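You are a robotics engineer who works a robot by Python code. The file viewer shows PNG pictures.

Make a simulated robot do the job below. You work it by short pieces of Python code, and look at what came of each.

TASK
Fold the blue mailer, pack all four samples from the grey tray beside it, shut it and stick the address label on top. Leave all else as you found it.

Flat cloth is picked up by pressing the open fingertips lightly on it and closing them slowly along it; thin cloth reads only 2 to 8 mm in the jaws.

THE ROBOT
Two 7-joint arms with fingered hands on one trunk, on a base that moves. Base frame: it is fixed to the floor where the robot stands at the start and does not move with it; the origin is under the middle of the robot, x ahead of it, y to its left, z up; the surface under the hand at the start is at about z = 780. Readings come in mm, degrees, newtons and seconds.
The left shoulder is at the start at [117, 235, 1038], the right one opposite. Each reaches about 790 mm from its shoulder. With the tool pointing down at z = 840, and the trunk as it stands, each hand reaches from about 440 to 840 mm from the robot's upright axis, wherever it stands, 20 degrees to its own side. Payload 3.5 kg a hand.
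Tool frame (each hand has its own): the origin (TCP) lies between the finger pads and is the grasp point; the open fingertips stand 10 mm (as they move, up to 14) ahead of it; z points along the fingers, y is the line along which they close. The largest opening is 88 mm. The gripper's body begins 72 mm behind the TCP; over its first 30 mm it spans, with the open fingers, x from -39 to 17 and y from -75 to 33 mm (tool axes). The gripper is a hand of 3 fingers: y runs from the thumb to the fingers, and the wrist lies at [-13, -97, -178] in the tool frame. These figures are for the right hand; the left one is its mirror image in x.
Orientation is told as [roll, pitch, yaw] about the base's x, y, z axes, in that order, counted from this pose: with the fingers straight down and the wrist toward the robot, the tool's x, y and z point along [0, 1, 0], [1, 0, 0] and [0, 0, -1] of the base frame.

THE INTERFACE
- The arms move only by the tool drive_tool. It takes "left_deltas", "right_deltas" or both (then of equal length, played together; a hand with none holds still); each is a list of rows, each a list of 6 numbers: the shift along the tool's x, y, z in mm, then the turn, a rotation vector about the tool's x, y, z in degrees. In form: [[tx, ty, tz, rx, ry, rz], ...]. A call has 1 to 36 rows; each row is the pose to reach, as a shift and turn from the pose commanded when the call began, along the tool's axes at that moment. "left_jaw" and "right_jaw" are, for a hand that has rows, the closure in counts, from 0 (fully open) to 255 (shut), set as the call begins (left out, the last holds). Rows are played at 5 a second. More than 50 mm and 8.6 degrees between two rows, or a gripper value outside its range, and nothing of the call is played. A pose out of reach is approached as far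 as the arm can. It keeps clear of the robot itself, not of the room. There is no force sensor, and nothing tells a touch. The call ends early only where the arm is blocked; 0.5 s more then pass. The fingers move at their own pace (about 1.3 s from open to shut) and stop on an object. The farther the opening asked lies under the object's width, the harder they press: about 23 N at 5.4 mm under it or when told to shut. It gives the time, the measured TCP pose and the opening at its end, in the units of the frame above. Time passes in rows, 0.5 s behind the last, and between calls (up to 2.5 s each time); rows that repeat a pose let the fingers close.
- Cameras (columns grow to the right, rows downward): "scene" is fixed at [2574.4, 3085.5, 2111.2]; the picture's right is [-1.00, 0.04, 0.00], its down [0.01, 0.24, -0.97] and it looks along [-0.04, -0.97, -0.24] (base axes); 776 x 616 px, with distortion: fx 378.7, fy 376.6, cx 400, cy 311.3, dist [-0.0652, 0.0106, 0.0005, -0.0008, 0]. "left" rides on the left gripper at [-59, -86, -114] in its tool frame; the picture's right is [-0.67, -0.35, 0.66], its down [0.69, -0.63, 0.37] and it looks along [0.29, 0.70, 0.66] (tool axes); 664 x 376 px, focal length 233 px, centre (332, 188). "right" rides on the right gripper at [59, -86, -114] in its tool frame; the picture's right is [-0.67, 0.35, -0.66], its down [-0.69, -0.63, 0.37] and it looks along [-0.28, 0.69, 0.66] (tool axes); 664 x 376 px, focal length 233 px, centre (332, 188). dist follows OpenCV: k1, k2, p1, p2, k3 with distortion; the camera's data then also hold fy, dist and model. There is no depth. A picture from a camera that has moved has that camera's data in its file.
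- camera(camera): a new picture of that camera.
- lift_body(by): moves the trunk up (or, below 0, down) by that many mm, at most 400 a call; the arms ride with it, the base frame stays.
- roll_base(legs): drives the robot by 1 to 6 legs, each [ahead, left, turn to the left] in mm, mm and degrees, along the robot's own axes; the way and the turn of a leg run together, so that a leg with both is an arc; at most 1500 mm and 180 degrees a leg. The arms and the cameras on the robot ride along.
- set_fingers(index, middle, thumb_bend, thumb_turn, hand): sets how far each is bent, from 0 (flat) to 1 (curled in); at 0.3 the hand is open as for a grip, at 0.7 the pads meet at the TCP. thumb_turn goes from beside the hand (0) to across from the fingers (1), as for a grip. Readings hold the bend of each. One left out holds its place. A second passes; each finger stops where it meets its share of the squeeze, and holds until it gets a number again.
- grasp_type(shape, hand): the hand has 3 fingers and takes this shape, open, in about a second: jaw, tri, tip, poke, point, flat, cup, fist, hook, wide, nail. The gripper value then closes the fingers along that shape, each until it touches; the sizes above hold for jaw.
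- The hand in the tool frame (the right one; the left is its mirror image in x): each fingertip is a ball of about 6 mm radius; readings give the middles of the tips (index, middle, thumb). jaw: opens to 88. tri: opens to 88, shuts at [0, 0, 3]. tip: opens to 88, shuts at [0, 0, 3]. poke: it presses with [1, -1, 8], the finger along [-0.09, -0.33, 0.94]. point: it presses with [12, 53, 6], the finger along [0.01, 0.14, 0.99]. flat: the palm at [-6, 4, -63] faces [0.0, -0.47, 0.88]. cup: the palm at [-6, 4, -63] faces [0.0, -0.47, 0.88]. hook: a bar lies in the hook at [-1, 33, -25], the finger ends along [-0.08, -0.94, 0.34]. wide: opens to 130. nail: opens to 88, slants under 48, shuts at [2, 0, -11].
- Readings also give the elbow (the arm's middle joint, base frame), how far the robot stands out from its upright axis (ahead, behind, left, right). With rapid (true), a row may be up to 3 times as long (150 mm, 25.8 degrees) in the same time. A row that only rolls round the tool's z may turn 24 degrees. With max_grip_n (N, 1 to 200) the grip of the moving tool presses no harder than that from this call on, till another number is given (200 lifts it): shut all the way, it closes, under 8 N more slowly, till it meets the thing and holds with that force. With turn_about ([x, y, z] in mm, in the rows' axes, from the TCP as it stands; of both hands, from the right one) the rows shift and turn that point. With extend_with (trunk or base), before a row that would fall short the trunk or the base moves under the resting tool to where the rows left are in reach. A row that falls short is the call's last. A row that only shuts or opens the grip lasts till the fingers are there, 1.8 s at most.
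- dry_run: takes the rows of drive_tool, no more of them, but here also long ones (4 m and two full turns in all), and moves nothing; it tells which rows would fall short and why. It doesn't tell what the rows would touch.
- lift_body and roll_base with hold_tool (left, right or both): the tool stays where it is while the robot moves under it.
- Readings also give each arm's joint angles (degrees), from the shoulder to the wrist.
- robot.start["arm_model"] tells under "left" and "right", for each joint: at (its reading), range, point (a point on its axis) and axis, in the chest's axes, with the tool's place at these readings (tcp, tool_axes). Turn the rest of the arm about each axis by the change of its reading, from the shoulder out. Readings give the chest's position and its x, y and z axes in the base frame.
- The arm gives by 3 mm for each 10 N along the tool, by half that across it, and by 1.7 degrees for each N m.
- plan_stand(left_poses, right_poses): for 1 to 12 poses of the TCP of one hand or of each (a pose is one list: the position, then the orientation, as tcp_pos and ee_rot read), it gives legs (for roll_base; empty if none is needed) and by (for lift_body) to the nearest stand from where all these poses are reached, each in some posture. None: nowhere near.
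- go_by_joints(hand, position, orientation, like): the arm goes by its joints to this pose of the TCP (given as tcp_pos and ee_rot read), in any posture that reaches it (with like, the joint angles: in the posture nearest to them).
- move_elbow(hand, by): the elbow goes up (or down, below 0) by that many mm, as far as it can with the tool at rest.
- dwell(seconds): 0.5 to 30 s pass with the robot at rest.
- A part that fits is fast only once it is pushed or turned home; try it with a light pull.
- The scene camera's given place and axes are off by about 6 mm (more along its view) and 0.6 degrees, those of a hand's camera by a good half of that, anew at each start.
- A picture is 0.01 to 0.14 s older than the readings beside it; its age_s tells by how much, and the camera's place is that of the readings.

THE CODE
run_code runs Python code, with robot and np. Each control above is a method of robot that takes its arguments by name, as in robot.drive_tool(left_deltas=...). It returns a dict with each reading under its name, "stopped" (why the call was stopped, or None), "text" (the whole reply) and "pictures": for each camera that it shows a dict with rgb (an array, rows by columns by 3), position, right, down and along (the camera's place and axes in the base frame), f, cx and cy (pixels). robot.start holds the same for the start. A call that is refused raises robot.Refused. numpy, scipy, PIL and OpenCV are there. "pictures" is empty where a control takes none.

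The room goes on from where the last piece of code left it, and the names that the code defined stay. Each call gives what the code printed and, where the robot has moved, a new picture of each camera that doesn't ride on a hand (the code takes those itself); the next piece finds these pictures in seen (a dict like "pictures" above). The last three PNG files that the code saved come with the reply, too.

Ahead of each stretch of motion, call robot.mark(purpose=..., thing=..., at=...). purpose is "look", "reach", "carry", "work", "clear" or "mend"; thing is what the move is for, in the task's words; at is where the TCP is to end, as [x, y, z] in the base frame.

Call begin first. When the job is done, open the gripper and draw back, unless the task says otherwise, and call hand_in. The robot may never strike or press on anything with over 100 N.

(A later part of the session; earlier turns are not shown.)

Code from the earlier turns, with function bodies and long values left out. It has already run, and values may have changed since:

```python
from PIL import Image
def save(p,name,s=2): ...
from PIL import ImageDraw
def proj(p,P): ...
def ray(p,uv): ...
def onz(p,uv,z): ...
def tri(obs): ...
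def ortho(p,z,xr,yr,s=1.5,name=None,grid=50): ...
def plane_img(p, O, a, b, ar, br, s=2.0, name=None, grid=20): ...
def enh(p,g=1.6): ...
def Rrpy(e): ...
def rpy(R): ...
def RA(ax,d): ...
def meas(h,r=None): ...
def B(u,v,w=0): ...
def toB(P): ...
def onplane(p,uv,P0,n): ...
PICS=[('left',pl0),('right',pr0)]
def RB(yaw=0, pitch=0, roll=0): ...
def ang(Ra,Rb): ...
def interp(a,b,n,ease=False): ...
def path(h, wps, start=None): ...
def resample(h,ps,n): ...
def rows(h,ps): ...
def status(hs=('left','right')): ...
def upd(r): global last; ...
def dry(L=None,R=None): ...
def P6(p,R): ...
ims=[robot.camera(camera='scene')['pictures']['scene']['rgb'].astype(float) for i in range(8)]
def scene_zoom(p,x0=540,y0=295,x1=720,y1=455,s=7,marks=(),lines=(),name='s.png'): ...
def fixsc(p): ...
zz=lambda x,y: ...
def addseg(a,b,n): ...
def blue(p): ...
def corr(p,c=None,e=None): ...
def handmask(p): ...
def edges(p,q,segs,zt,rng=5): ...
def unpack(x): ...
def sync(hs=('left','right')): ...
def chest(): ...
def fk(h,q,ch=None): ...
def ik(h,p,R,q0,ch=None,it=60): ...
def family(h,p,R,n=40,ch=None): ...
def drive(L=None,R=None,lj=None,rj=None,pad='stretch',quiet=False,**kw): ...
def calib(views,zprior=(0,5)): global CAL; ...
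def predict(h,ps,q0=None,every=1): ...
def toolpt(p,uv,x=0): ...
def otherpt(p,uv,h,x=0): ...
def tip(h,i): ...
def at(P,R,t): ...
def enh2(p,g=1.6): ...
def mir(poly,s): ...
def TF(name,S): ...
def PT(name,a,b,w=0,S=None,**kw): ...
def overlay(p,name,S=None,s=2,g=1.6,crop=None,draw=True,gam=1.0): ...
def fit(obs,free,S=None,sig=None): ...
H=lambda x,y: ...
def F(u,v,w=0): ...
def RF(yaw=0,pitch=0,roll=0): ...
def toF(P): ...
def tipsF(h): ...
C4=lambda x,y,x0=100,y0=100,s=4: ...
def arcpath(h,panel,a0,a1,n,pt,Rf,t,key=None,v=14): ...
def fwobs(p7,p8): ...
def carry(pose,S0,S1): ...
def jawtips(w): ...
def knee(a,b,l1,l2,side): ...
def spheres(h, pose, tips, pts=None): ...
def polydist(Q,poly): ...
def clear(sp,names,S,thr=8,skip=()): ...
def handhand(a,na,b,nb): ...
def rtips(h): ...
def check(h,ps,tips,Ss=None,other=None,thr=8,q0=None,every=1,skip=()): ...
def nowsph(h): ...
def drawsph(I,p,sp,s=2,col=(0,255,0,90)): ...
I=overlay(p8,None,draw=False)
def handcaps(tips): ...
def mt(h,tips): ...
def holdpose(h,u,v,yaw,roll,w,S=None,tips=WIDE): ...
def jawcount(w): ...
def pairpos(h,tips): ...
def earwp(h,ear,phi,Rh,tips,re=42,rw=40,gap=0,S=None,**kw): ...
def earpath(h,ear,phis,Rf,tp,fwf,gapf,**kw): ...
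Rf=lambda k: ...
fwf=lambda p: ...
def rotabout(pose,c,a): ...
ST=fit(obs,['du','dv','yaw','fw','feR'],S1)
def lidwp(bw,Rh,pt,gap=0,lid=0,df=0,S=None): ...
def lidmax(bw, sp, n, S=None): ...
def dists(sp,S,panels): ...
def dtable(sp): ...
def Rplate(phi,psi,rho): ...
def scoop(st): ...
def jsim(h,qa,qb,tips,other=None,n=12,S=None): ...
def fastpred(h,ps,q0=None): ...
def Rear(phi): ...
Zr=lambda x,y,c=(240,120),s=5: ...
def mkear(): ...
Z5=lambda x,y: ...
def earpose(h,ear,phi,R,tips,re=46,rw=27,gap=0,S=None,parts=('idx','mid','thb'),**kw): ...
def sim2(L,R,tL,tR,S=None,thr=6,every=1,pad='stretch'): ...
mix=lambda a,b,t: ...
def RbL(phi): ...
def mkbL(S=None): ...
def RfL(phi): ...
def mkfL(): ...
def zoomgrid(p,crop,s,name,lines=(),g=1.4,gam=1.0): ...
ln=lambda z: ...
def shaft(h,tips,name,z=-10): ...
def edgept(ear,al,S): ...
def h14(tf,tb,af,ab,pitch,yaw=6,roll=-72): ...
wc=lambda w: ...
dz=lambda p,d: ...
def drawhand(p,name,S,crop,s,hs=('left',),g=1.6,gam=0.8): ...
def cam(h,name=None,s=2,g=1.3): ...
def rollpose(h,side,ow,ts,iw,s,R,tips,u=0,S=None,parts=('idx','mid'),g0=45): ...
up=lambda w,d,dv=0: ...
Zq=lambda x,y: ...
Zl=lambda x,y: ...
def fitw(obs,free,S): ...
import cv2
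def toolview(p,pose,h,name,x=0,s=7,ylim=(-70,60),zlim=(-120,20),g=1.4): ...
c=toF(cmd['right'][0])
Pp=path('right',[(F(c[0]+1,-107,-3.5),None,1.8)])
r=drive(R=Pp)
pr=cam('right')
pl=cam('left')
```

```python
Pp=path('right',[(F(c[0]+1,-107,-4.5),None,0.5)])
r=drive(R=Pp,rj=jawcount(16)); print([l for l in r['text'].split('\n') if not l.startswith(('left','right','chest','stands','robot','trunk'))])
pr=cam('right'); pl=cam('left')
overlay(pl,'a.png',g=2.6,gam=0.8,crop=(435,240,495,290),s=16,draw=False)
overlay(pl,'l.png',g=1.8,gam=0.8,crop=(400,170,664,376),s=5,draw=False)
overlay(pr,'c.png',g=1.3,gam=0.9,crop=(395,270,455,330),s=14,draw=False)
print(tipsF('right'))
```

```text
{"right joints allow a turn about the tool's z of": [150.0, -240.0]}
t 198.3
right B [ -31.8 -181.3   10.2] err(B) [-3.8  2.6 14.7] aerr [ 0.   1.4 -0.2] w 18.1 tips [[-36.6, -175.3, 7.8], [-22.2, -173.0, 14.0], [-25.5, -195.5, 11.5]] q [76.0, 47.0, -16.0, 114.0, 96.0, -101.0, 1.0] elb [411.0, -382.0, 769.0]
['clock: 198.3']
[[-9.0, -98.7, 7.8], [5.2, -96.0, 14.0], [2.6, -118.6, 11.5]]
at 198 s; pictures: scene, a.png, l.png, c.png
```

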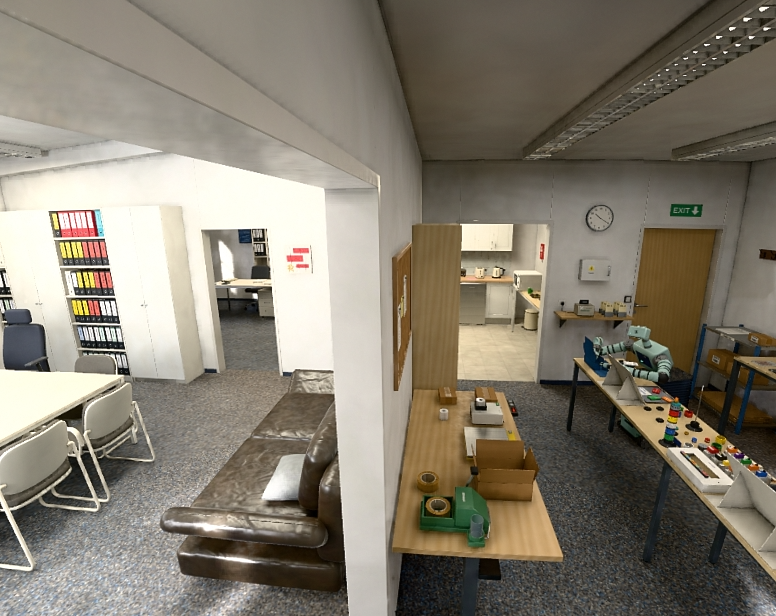

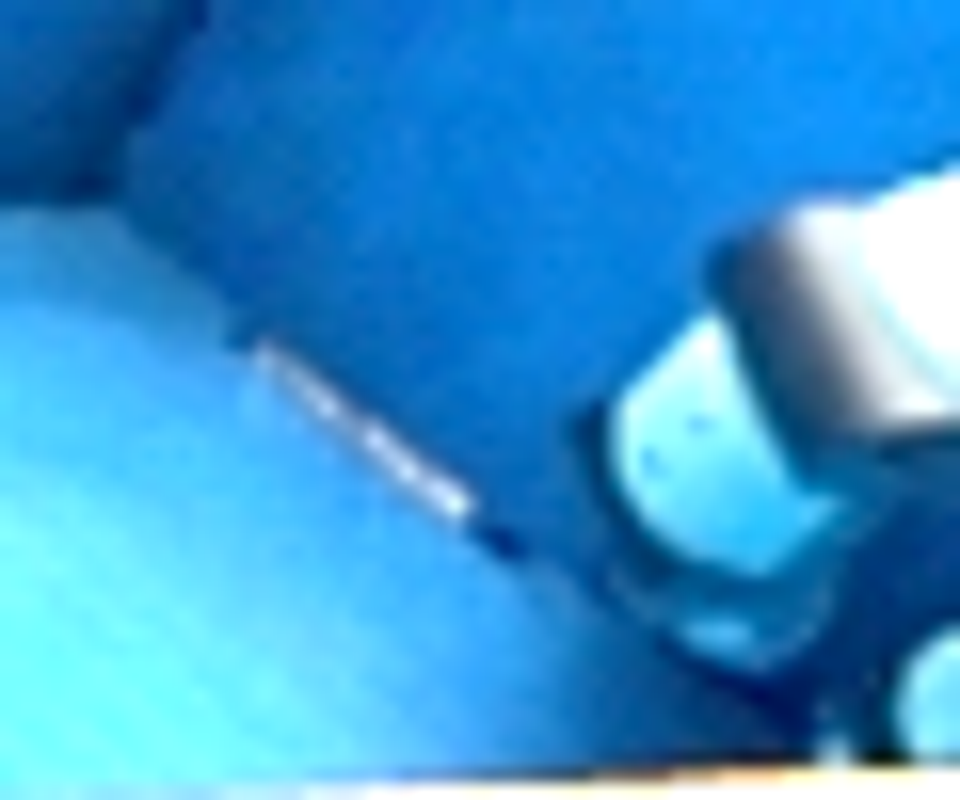

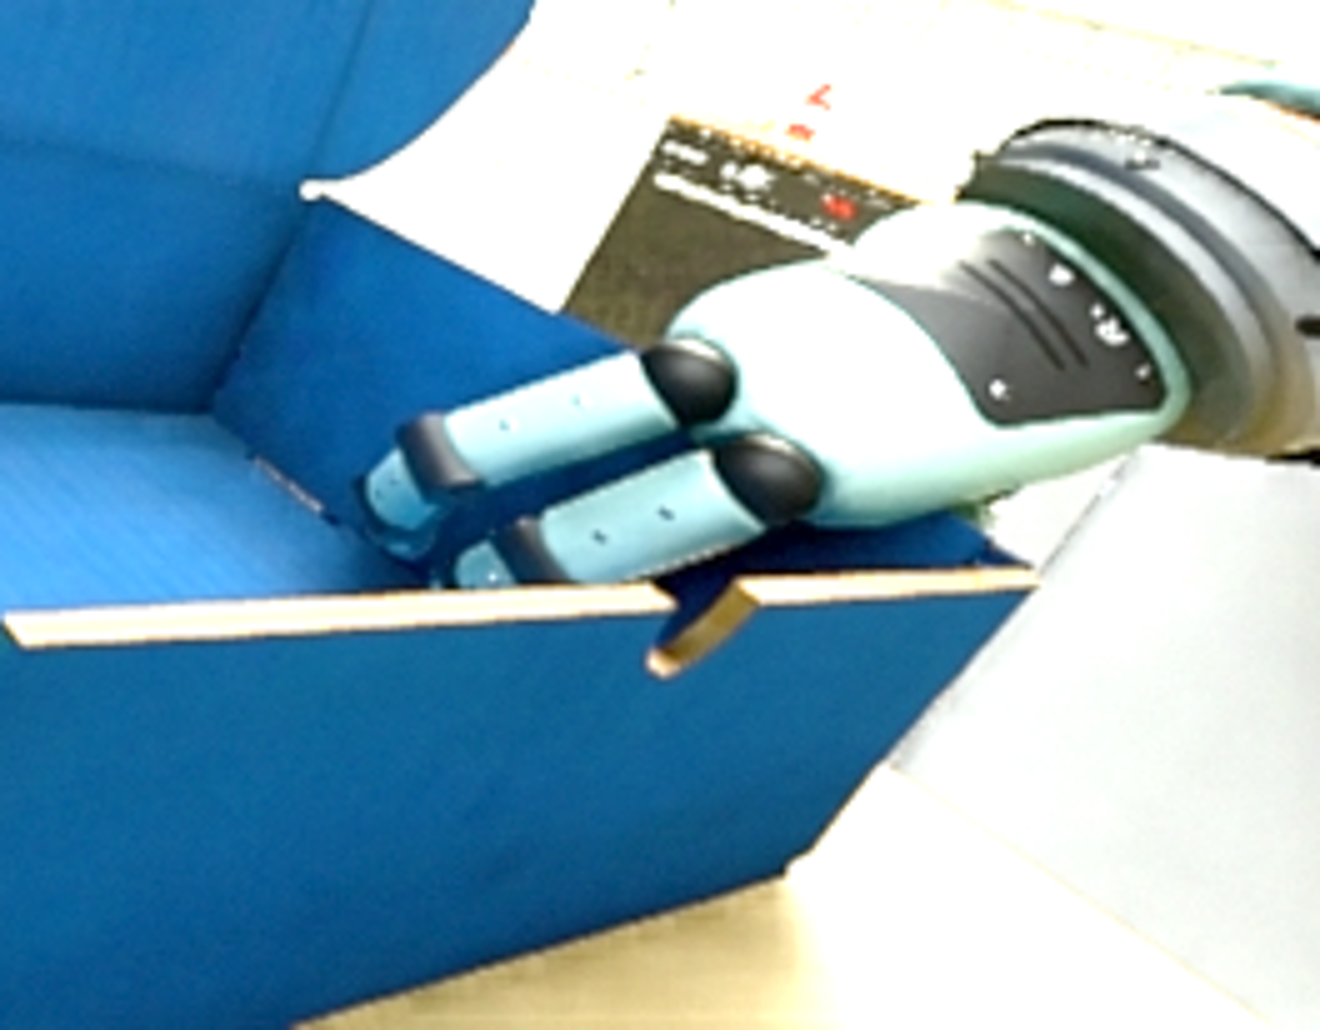

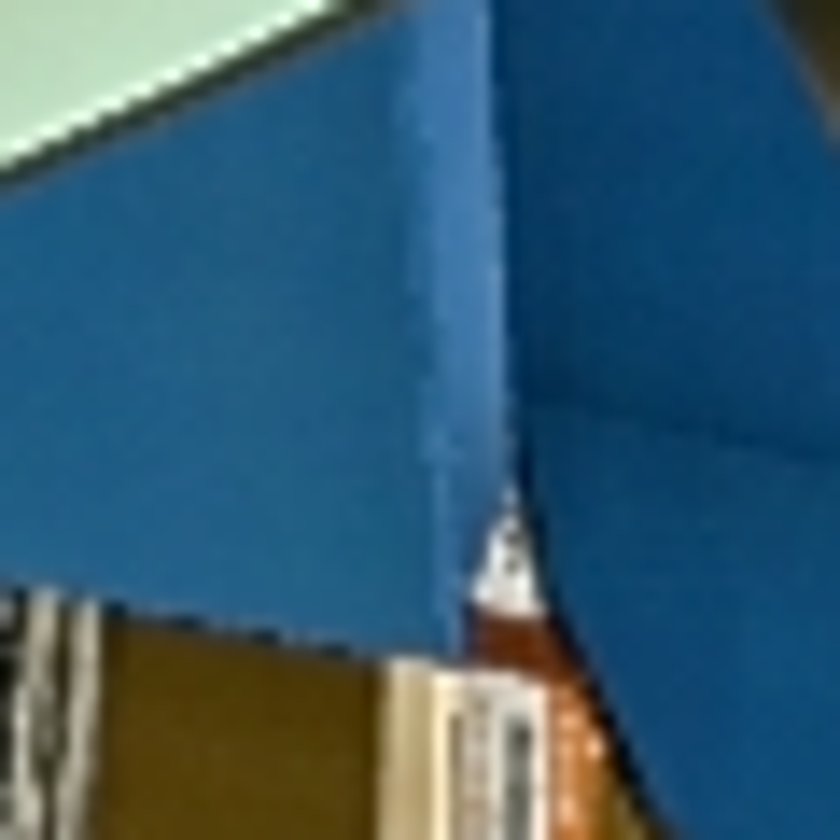

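```python
pm,Rm=meas('right'); ct=np.array([16,2,-65.]); C=pm+Rm@ct; print('contact',toF(C))
Rn=RF(90,13,-37); pn=C-Rn@np.array([17,2,-64.5]); print('unloaded pose',toF(pn),[toF(pn+Rn@np.array(t)) for t in jawtips(38)])
Pp=path('right',[(pn+[0,0,-15.5]+(F(2.5,0,0)-F(0,0,0)),Rn,5),(pn+[0,0,-20]+(F(3,0.5,0)-F(0,0,0)),Rn,1.6)])
r=drive(R=Pp,rj=jawcount(38))
pr=cam('right'); pl=cam('left')
overlay(pl,'a.png',g=2.6,gam=0.8,crop=(435,240,495,290),s=16,draw=False)
overlay(pl,'l.png',g=1.8,gam=0.8,crop=(400,170,664,376),s=5,draw=False)
overlay(pr,'r.png',g=1.3,gam=0.8,crop=(230,90,470,340),s=4,draw=False)
print(tipsF('right'),'contact',toF(meas('right')[0]+meas('right')[1]@np.array([17,2,-64.5])))
```

```text
contact [ -49.2 -104.7   59.6]
unloaded pose [  3.2 -97.4  19. ] [array([  0.6, -72.3,  19.5]), array([ 12.1, -73.8,  27.5]), array([   4.5, -121.9,   11.5])]
{"right joints allow a turn about the tool's z of": [110.0, -240.0]}
t 200.0
right B [ -25.7 -174.5   14.4] err(B) [-4.3 -0.5 15.4] aerr [-0.   3.2 -0.4] w 36.5 tips [[-26.8, -149.3, 13.5], [-15.9, -152.1, 21.8], [-24.4, -199.7, 6.5]] q [69.0, 43.0, -10.0, 117.0, 86.0, -91.0, -5.0] elb [387.0, -377.0, 737.0]
[[-0.1, -72.4, 13.5], [10.9, -74.9, 21.8], [3.9, -122.7, 6.5]] contact [ -48.3 -104.1   57.9]
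at 200 s; pictures: scene, a.png, l.png, r.png
```

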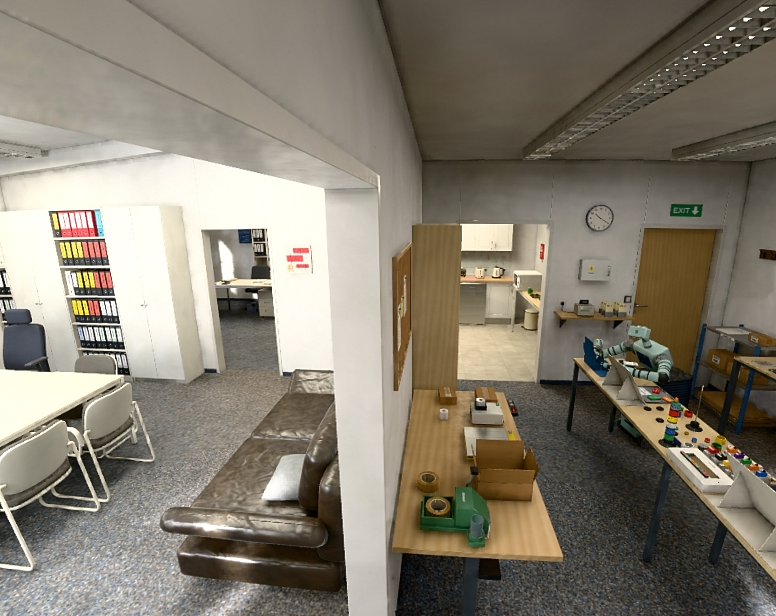

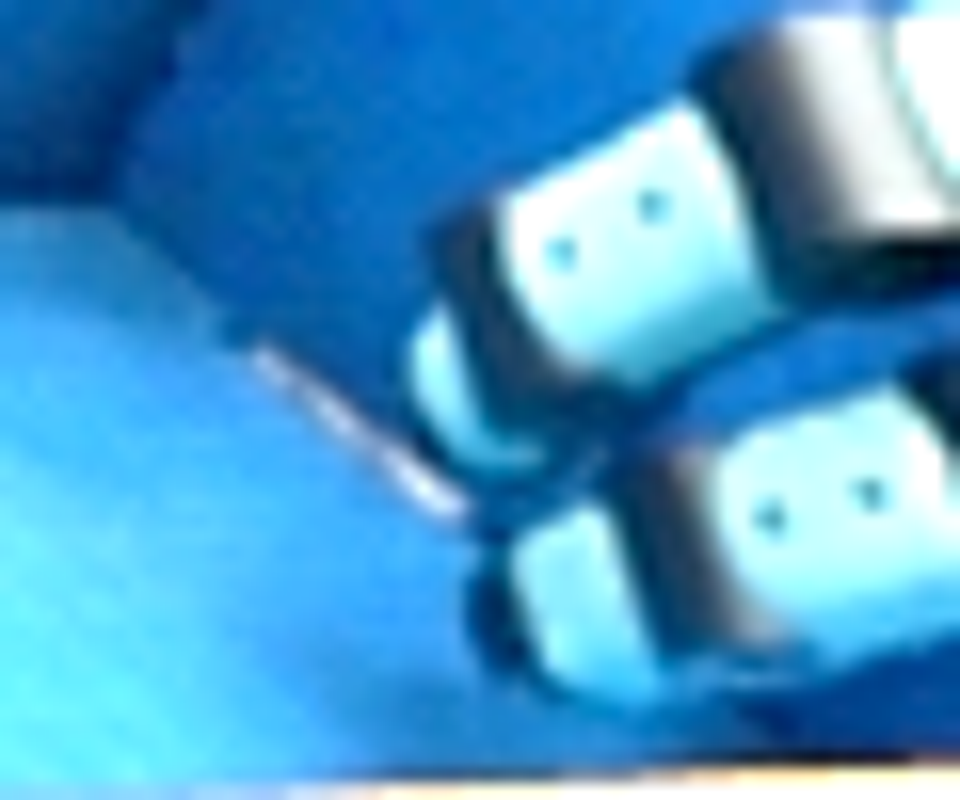

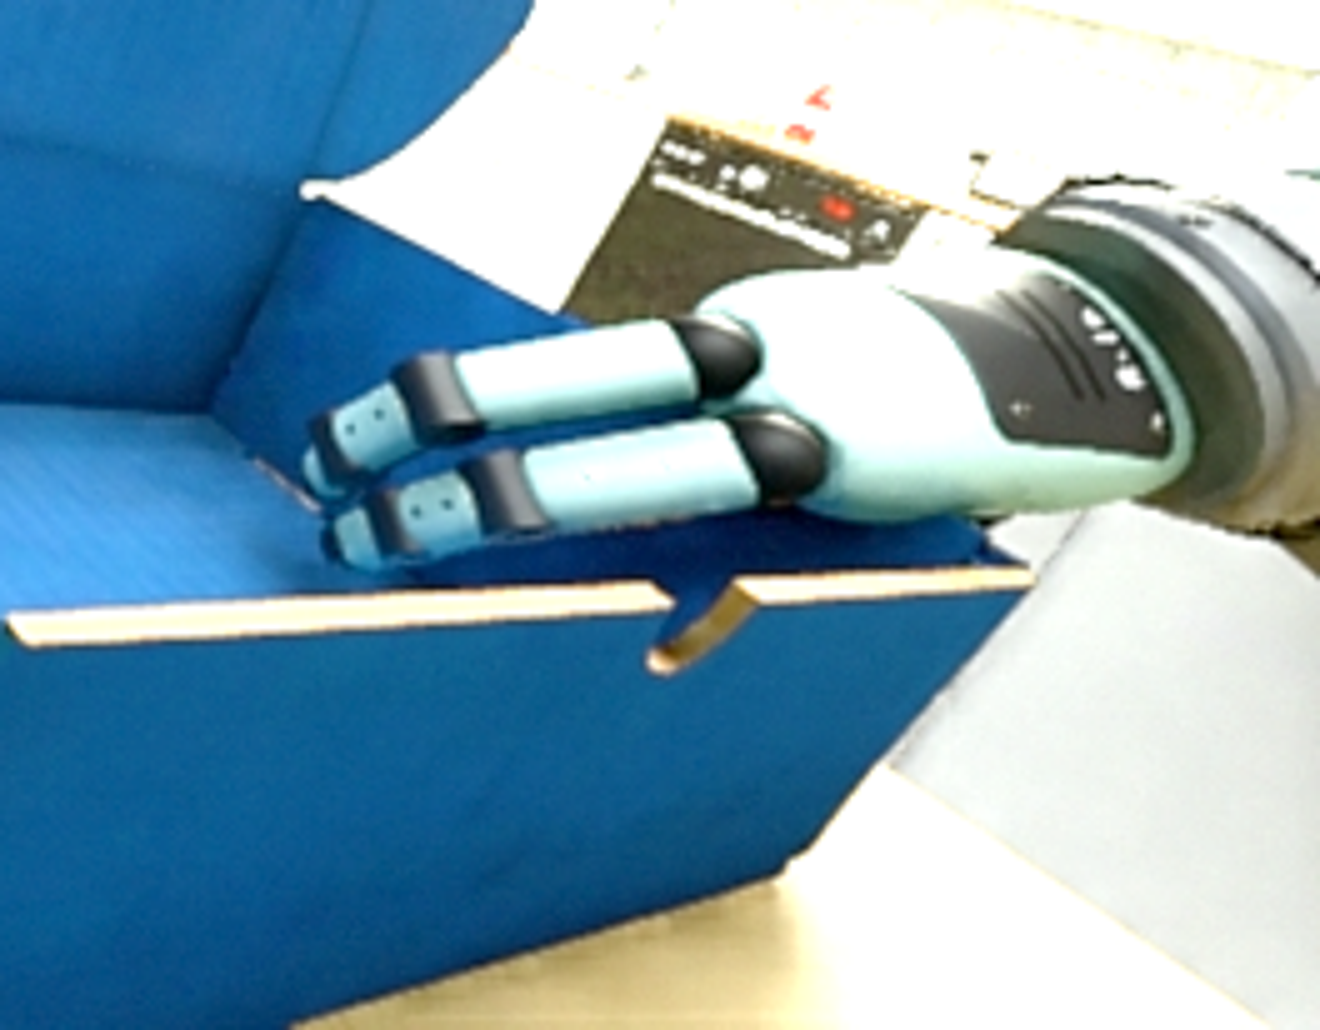

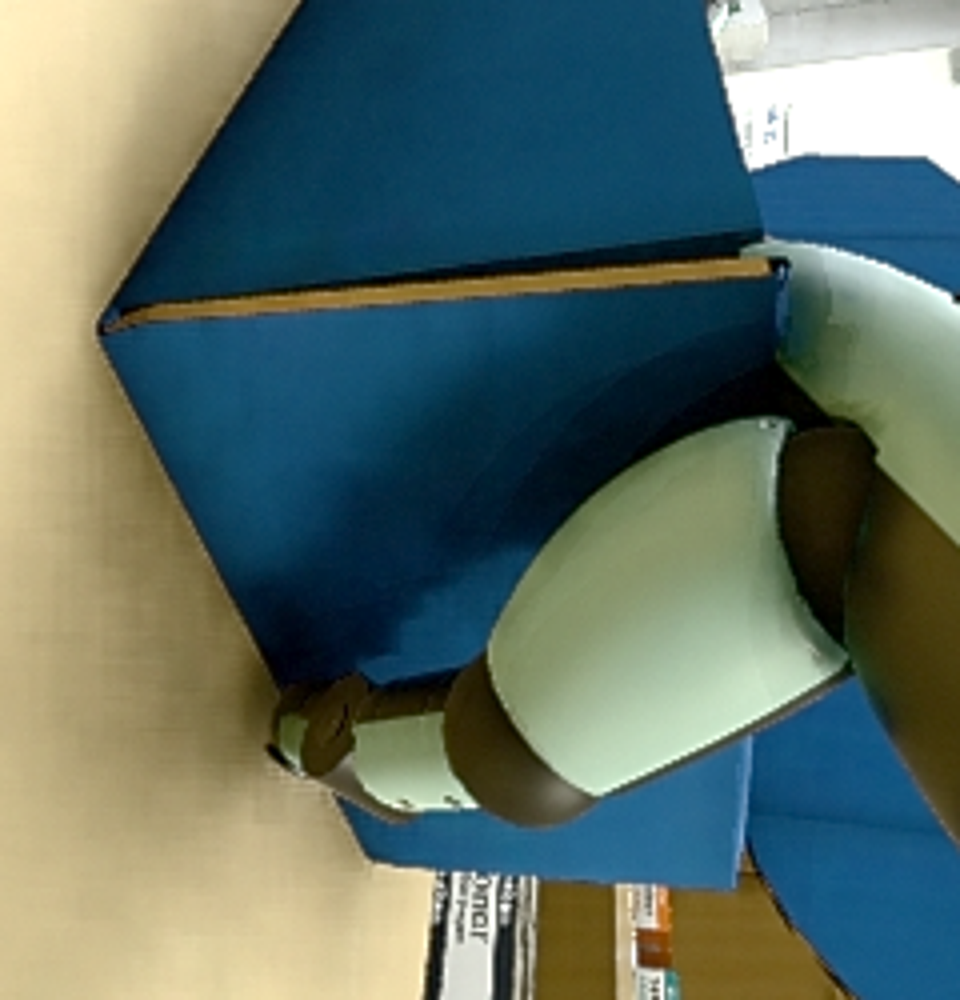

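```python
pl_p=pl
Pp=path('right',[(pn+[0,0,-8],Rn,6),(pn+[0,0,8],RF(90,10,-30),6)])
robot.mark(purpose='clear',thing='blue mailer: right side wall',at=[float(x) for x in Pp[-1][0]])
r=drive(R=Pp)
pr=cam('right'); pl=cam('left')
overlay(pl,'a.png',g=2.6,gam=0.8,crop=(435,240,495,290),s=16,draw=False)
overlay(pl,'l.png',g=1.8,gam=0.8,crop=(400,170,664,376),s=5,draw=False)
overlay(pr,'r.png',g=1.3,gam=0.8,crop=(200,90,470,340),s=4,draw=False)
status(['left'])
```

```text
{"right joints allow a turn about the tool's z of": [140.0, -240.0]}
t 202.1
right B [ -25.1 -173.    29.3] err(B) [-0.7  1.4  2.3] aerr [-0.1 -0.3 -0. ] w 38.9 tips [[-26.6, -147.0, 28.4], [-15.6, -150.0, 35.2], [-25.1, -197.4, 24.0]] q [74.0, 45.0, -12.0, 115.0, 93.0, -96.0, -1.0] elb [406.0, -382.0, 759.0]
left B [-22.4  22.1  54.8] err(B) [0.7 2.  0.7] aerr [ 0.5 -0.2  0. ] w 0.1 tips [[-23.1, 17.6, 59.6], [-26.3, 25.6, 45.8], [-19.1, 23.8, 56.2]] q [83.0, 77.0, -55.0, 108.0, 121.0, -2.0, 30.0] elb [362.0, 472.0, 870.0]
at 202 s; pictures: scene, a.png, l.png, r.png
```

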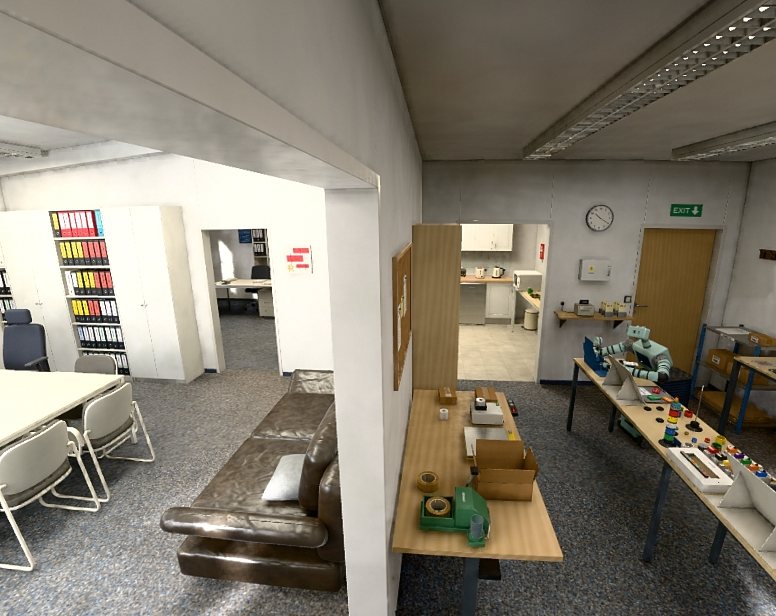

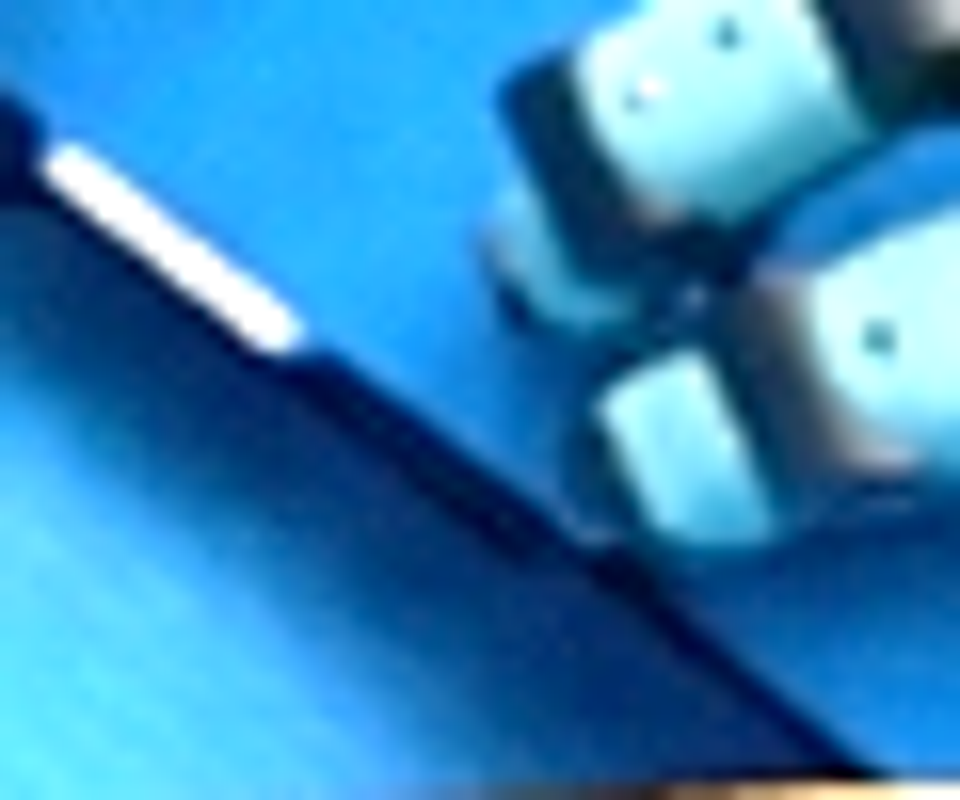

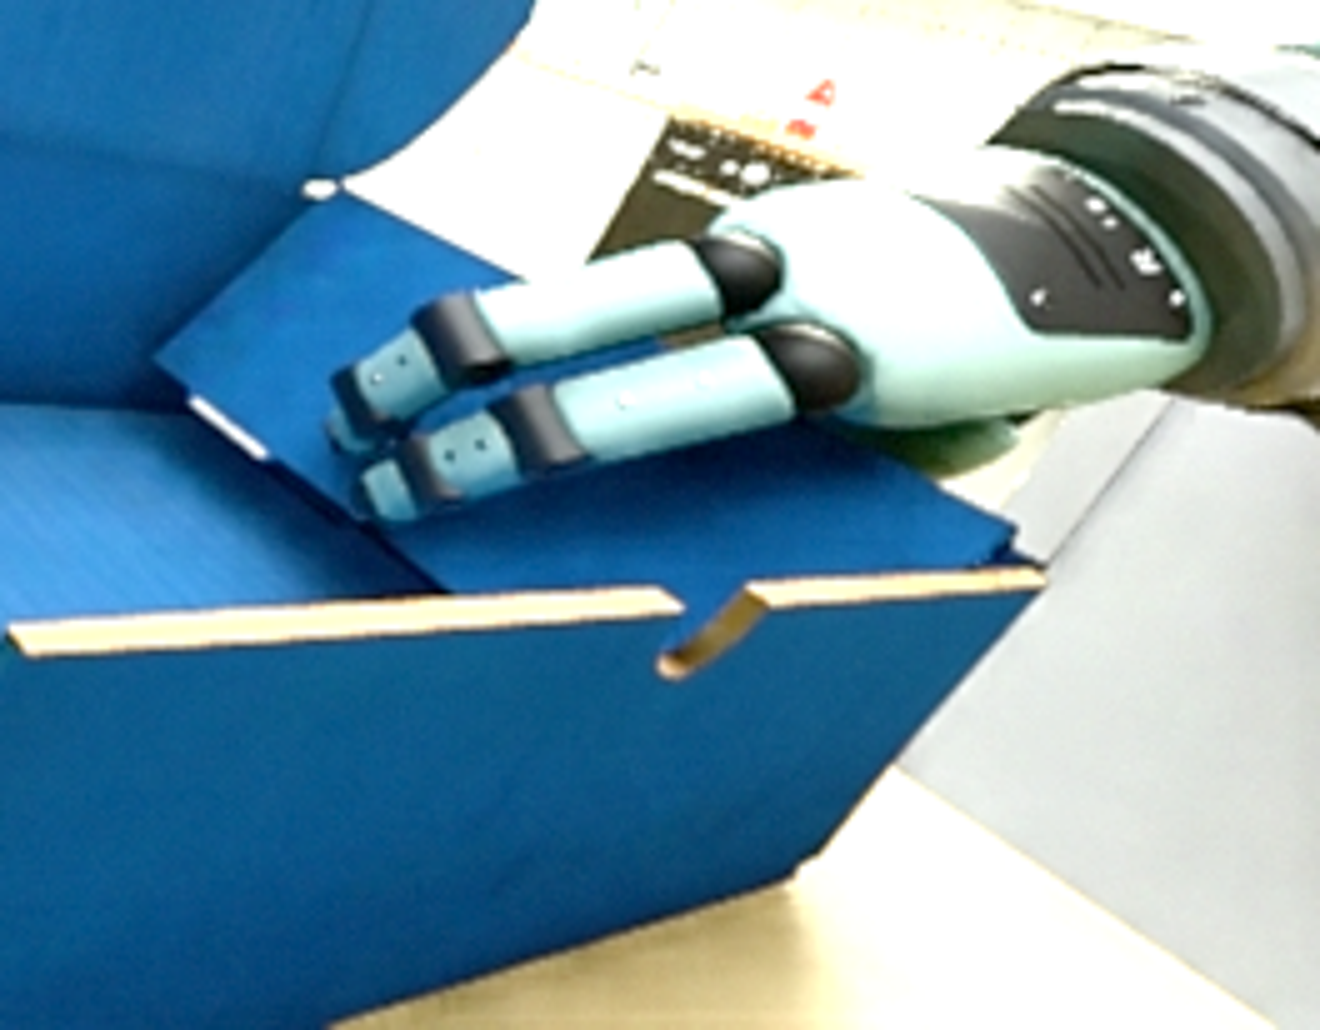

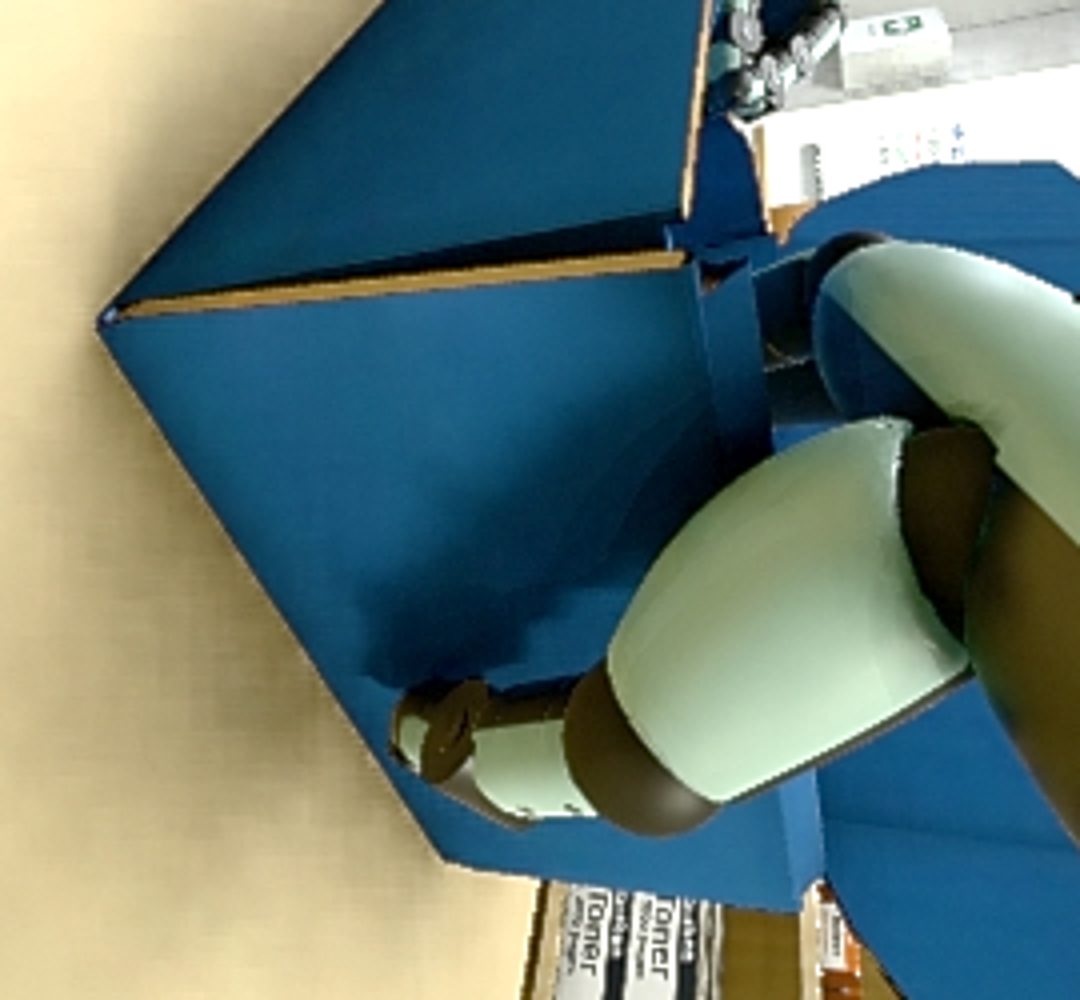

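```python
def planeview(p,O_,ex,ey,xl,yl,s,name,g=1.5,gam=0.8,step=5):
    xs=np.arange(xl[0],xl[1],1/s); ys=np.arange(yl[0],yl[1],1/s); X,Y=np.meshgrid(xs,ys)
    P=O_+X.ravel()[:,None]*ex+Y.ravel()[:,None]*ey
    uv,z=proj(corr(p),P); im=cv2.remap(p['rgb'],uv[:,0].reshape(X.shape).astype('f4'),uv[:,1].reshape(X.shape).astype('f4'),cv2.INTER_CUBIC)
    I=Image.fromarray(np.clip(255*(im/255.)**gam*g,0,255).astype('u1')); D=ImageDraw.Draw(I,'RGBA')
    for x in np.arange(np.ceil(xl[0]/step)*step,xl[1],step): D.line([((x-xl[0])*s,0),((x-xl[0])*s,I.size[1])],fill=(255,0,0,70)); D.text(((x-xl[0])*s+2,2),'%g'%x,fill=(255,255,0))
    for y in np.arange(np.ceil(yl[0]/step)*step,yl[1],step): D.line([(0,(y-yl[0])*s),(I.size[0],(y-yl[0])*s)],fill=(255,0,0,70)); D.text((2,(y-yl[0])*s+2),'%g'%y,fill=(255,255,0))
    if name: I.save(name)
    return I
S73=dict(ST,du=-24.5,dv=-77.9,yaw=-1.1); Rf_,tf_=TF('floor',S73)
planeview(PICS[73][1],tf_,Rf_[:,0],-Rf_[:,1],(5,70),(240,265),18,'a.png',g=1.2)
planeview(PICS[78][1] if PICS[78][0]=='right' else PICS[77][1],tf_,Rf_[:,0],-Rf_[:,1],(-60,60),(95,120),10,'b.png',g=1.5)
Rf_,tf_=TF('floor',dict(ST,du=-26,dv=-78.3,yaw=-0.6))
planeview(PICS[86][1],tf_,Rf_[:,0],Rf_[:,1],(-60,60),(95,120),10,'c.png',g=1.5)
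```

```text
at 202 s; pictures: a.png, b.png, c.png
```

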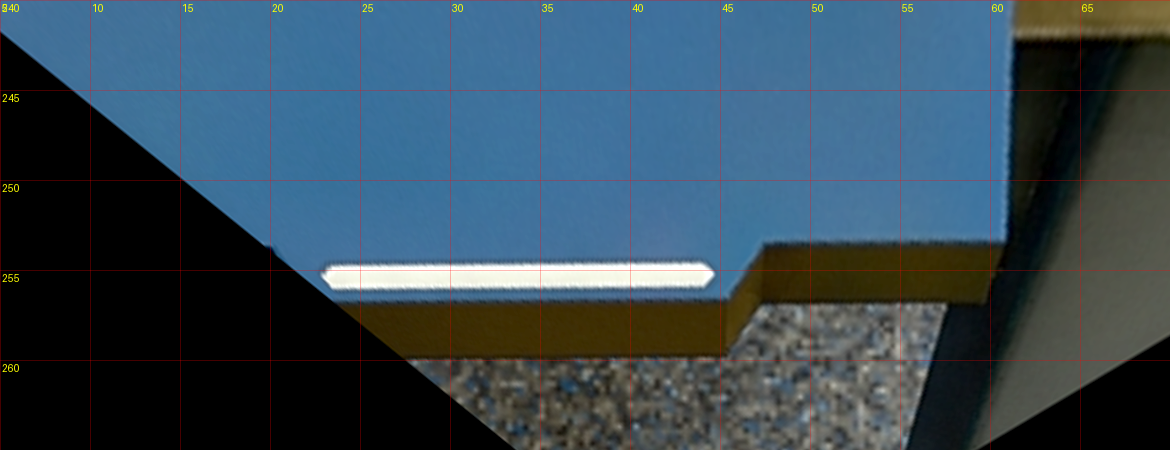

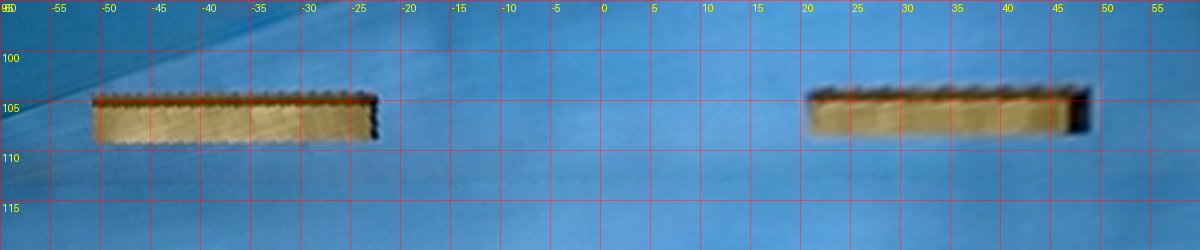

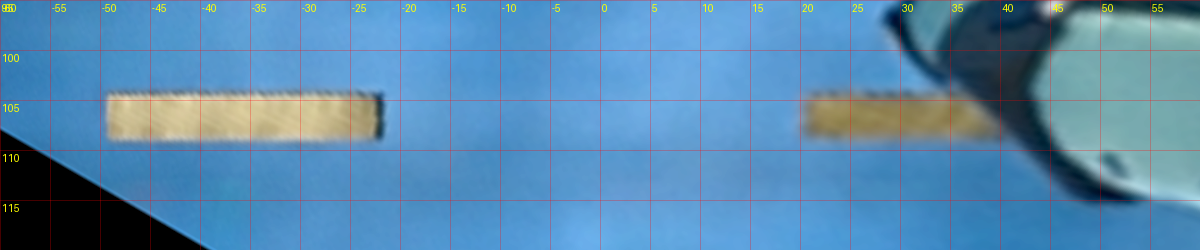

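```python
for i in range(len(PICS)-16,len(PICS)): print(i,PICS[i][0],PICS[i][1]['t'])
Rf_,tf_=TF('floor',ST)
def tabview(i,name=None,v=-104.3,xl=(-70,-5),yl=(-12,6),s=18): return planeview(PICS[i][1],tf_+Rf_[:,1]*v,-Rf_[:,0],-Rf_[:,2],xl,yl,s,name,g=2.4,gam=0.8,step=2)
idx=[i for i in range(len(PICS)) if PICS[i][0]=='left' and 191<PICS[i][1]['t']<201]
ims=[tabview(i) for i in idx]; W,Hh=ims[0].size
I=Image.new('RGB',(W,Hh*4)); J=Image.new('RGB',(W,Hh*3))
for k,im in enumerate(ims[:4]): I.paste(im,(0,k*Hh))
for k,im in enumerate(ims[4:7]): J.paste(im,(0,k*Hh))
I.save('a.png'); J.save('b.png'); print([(i,PICS[i][1]['t']) for i in idx])
```

```text
119 right 191.2
120 left 191.2
121 right 194.9
122 left 194.9
123 right 196.2
124 left 196.2
125 right 197.4
126 left 197.4
127 right 197.4
128 left 197.4
129 right 198.3
130 left 198.3
131 right 200.0
132 left 200.0
133 right 202.1
134 left 202.1
Traceback (most recent call last):
  File "code141", line 4, in <module>
    idx=[i for i in range(len(PICS)) if PICS[i][0]=='left' and 191<PICS[i][1]['t']<201]
                                                                   ~~~~~~~~~~^^^^^
KeyError: 't'
at 202 s; pictures: none, as the robot has not moved
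```

```python
idx=[120,122,124,126,128,130,132]
ims=[tabview(i) for i in idx]; W,Hh=ims[0].size
I=Image.new('RGB',(W,Hh*4)); J=Image.new('RGB',(W,Hh*3))
for k,im in enumerate(ims[:4]): I.paste(im,(0,k*Hh))
for k,im in enumerate(ims[4:7]): J.paste(im,(0,k*Hh))
I.save('a.png'); J.save('b.png')
print(toF(corr(PICS[132][1])['position']))
```

```text
[-123.7  176.4  118.1]
at 202 s; pictures: a.png, b.png
```

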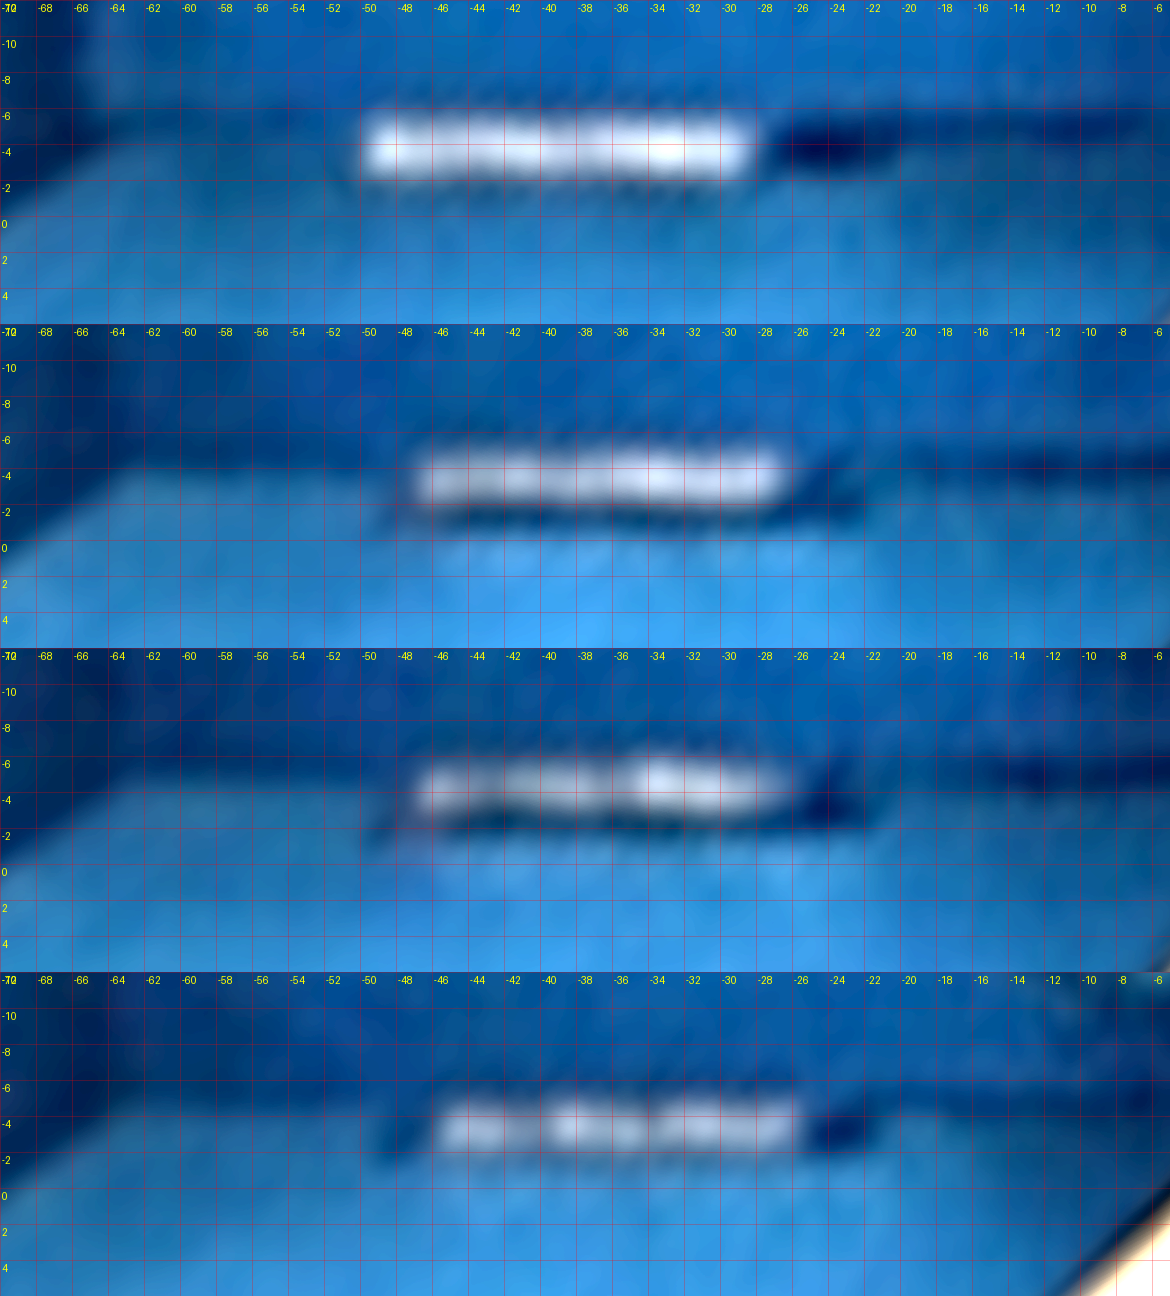

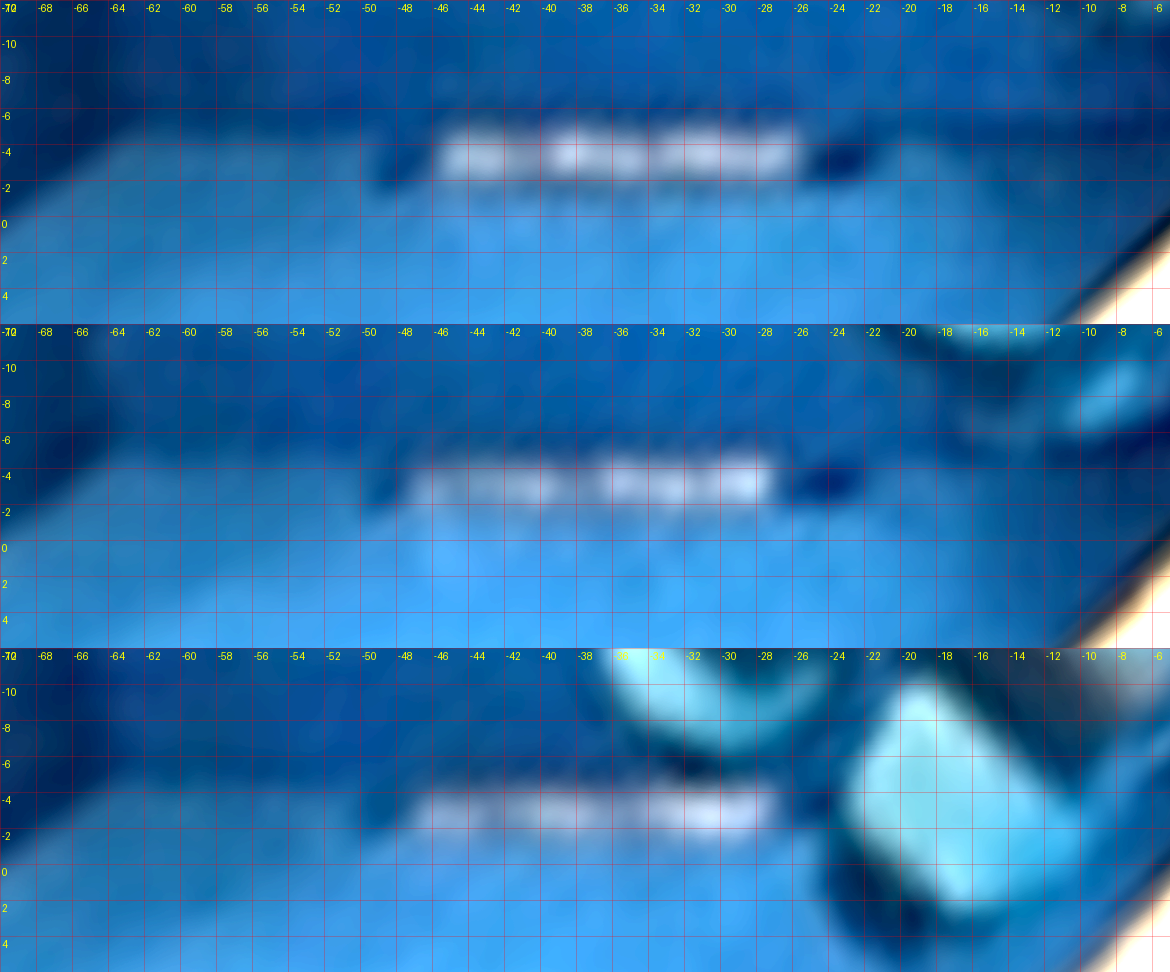

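```python
pr=cam('right'); pl=cam('left')
Sx=dict(ST,fw=87,bw=90,owR=88,tsR=48,iwR=102)
overlay(pr,'r.png',S=Sx,g=1.4,gam=0.8,crop=(220,20,480,330),s=3.5); overlay(pl,'l.png',S=Sx,g=1.7,gam=0.8,crop=(280,150,664,376),s=3.5)
```

```text
at 202 s; pictures: r.png, l.png
```

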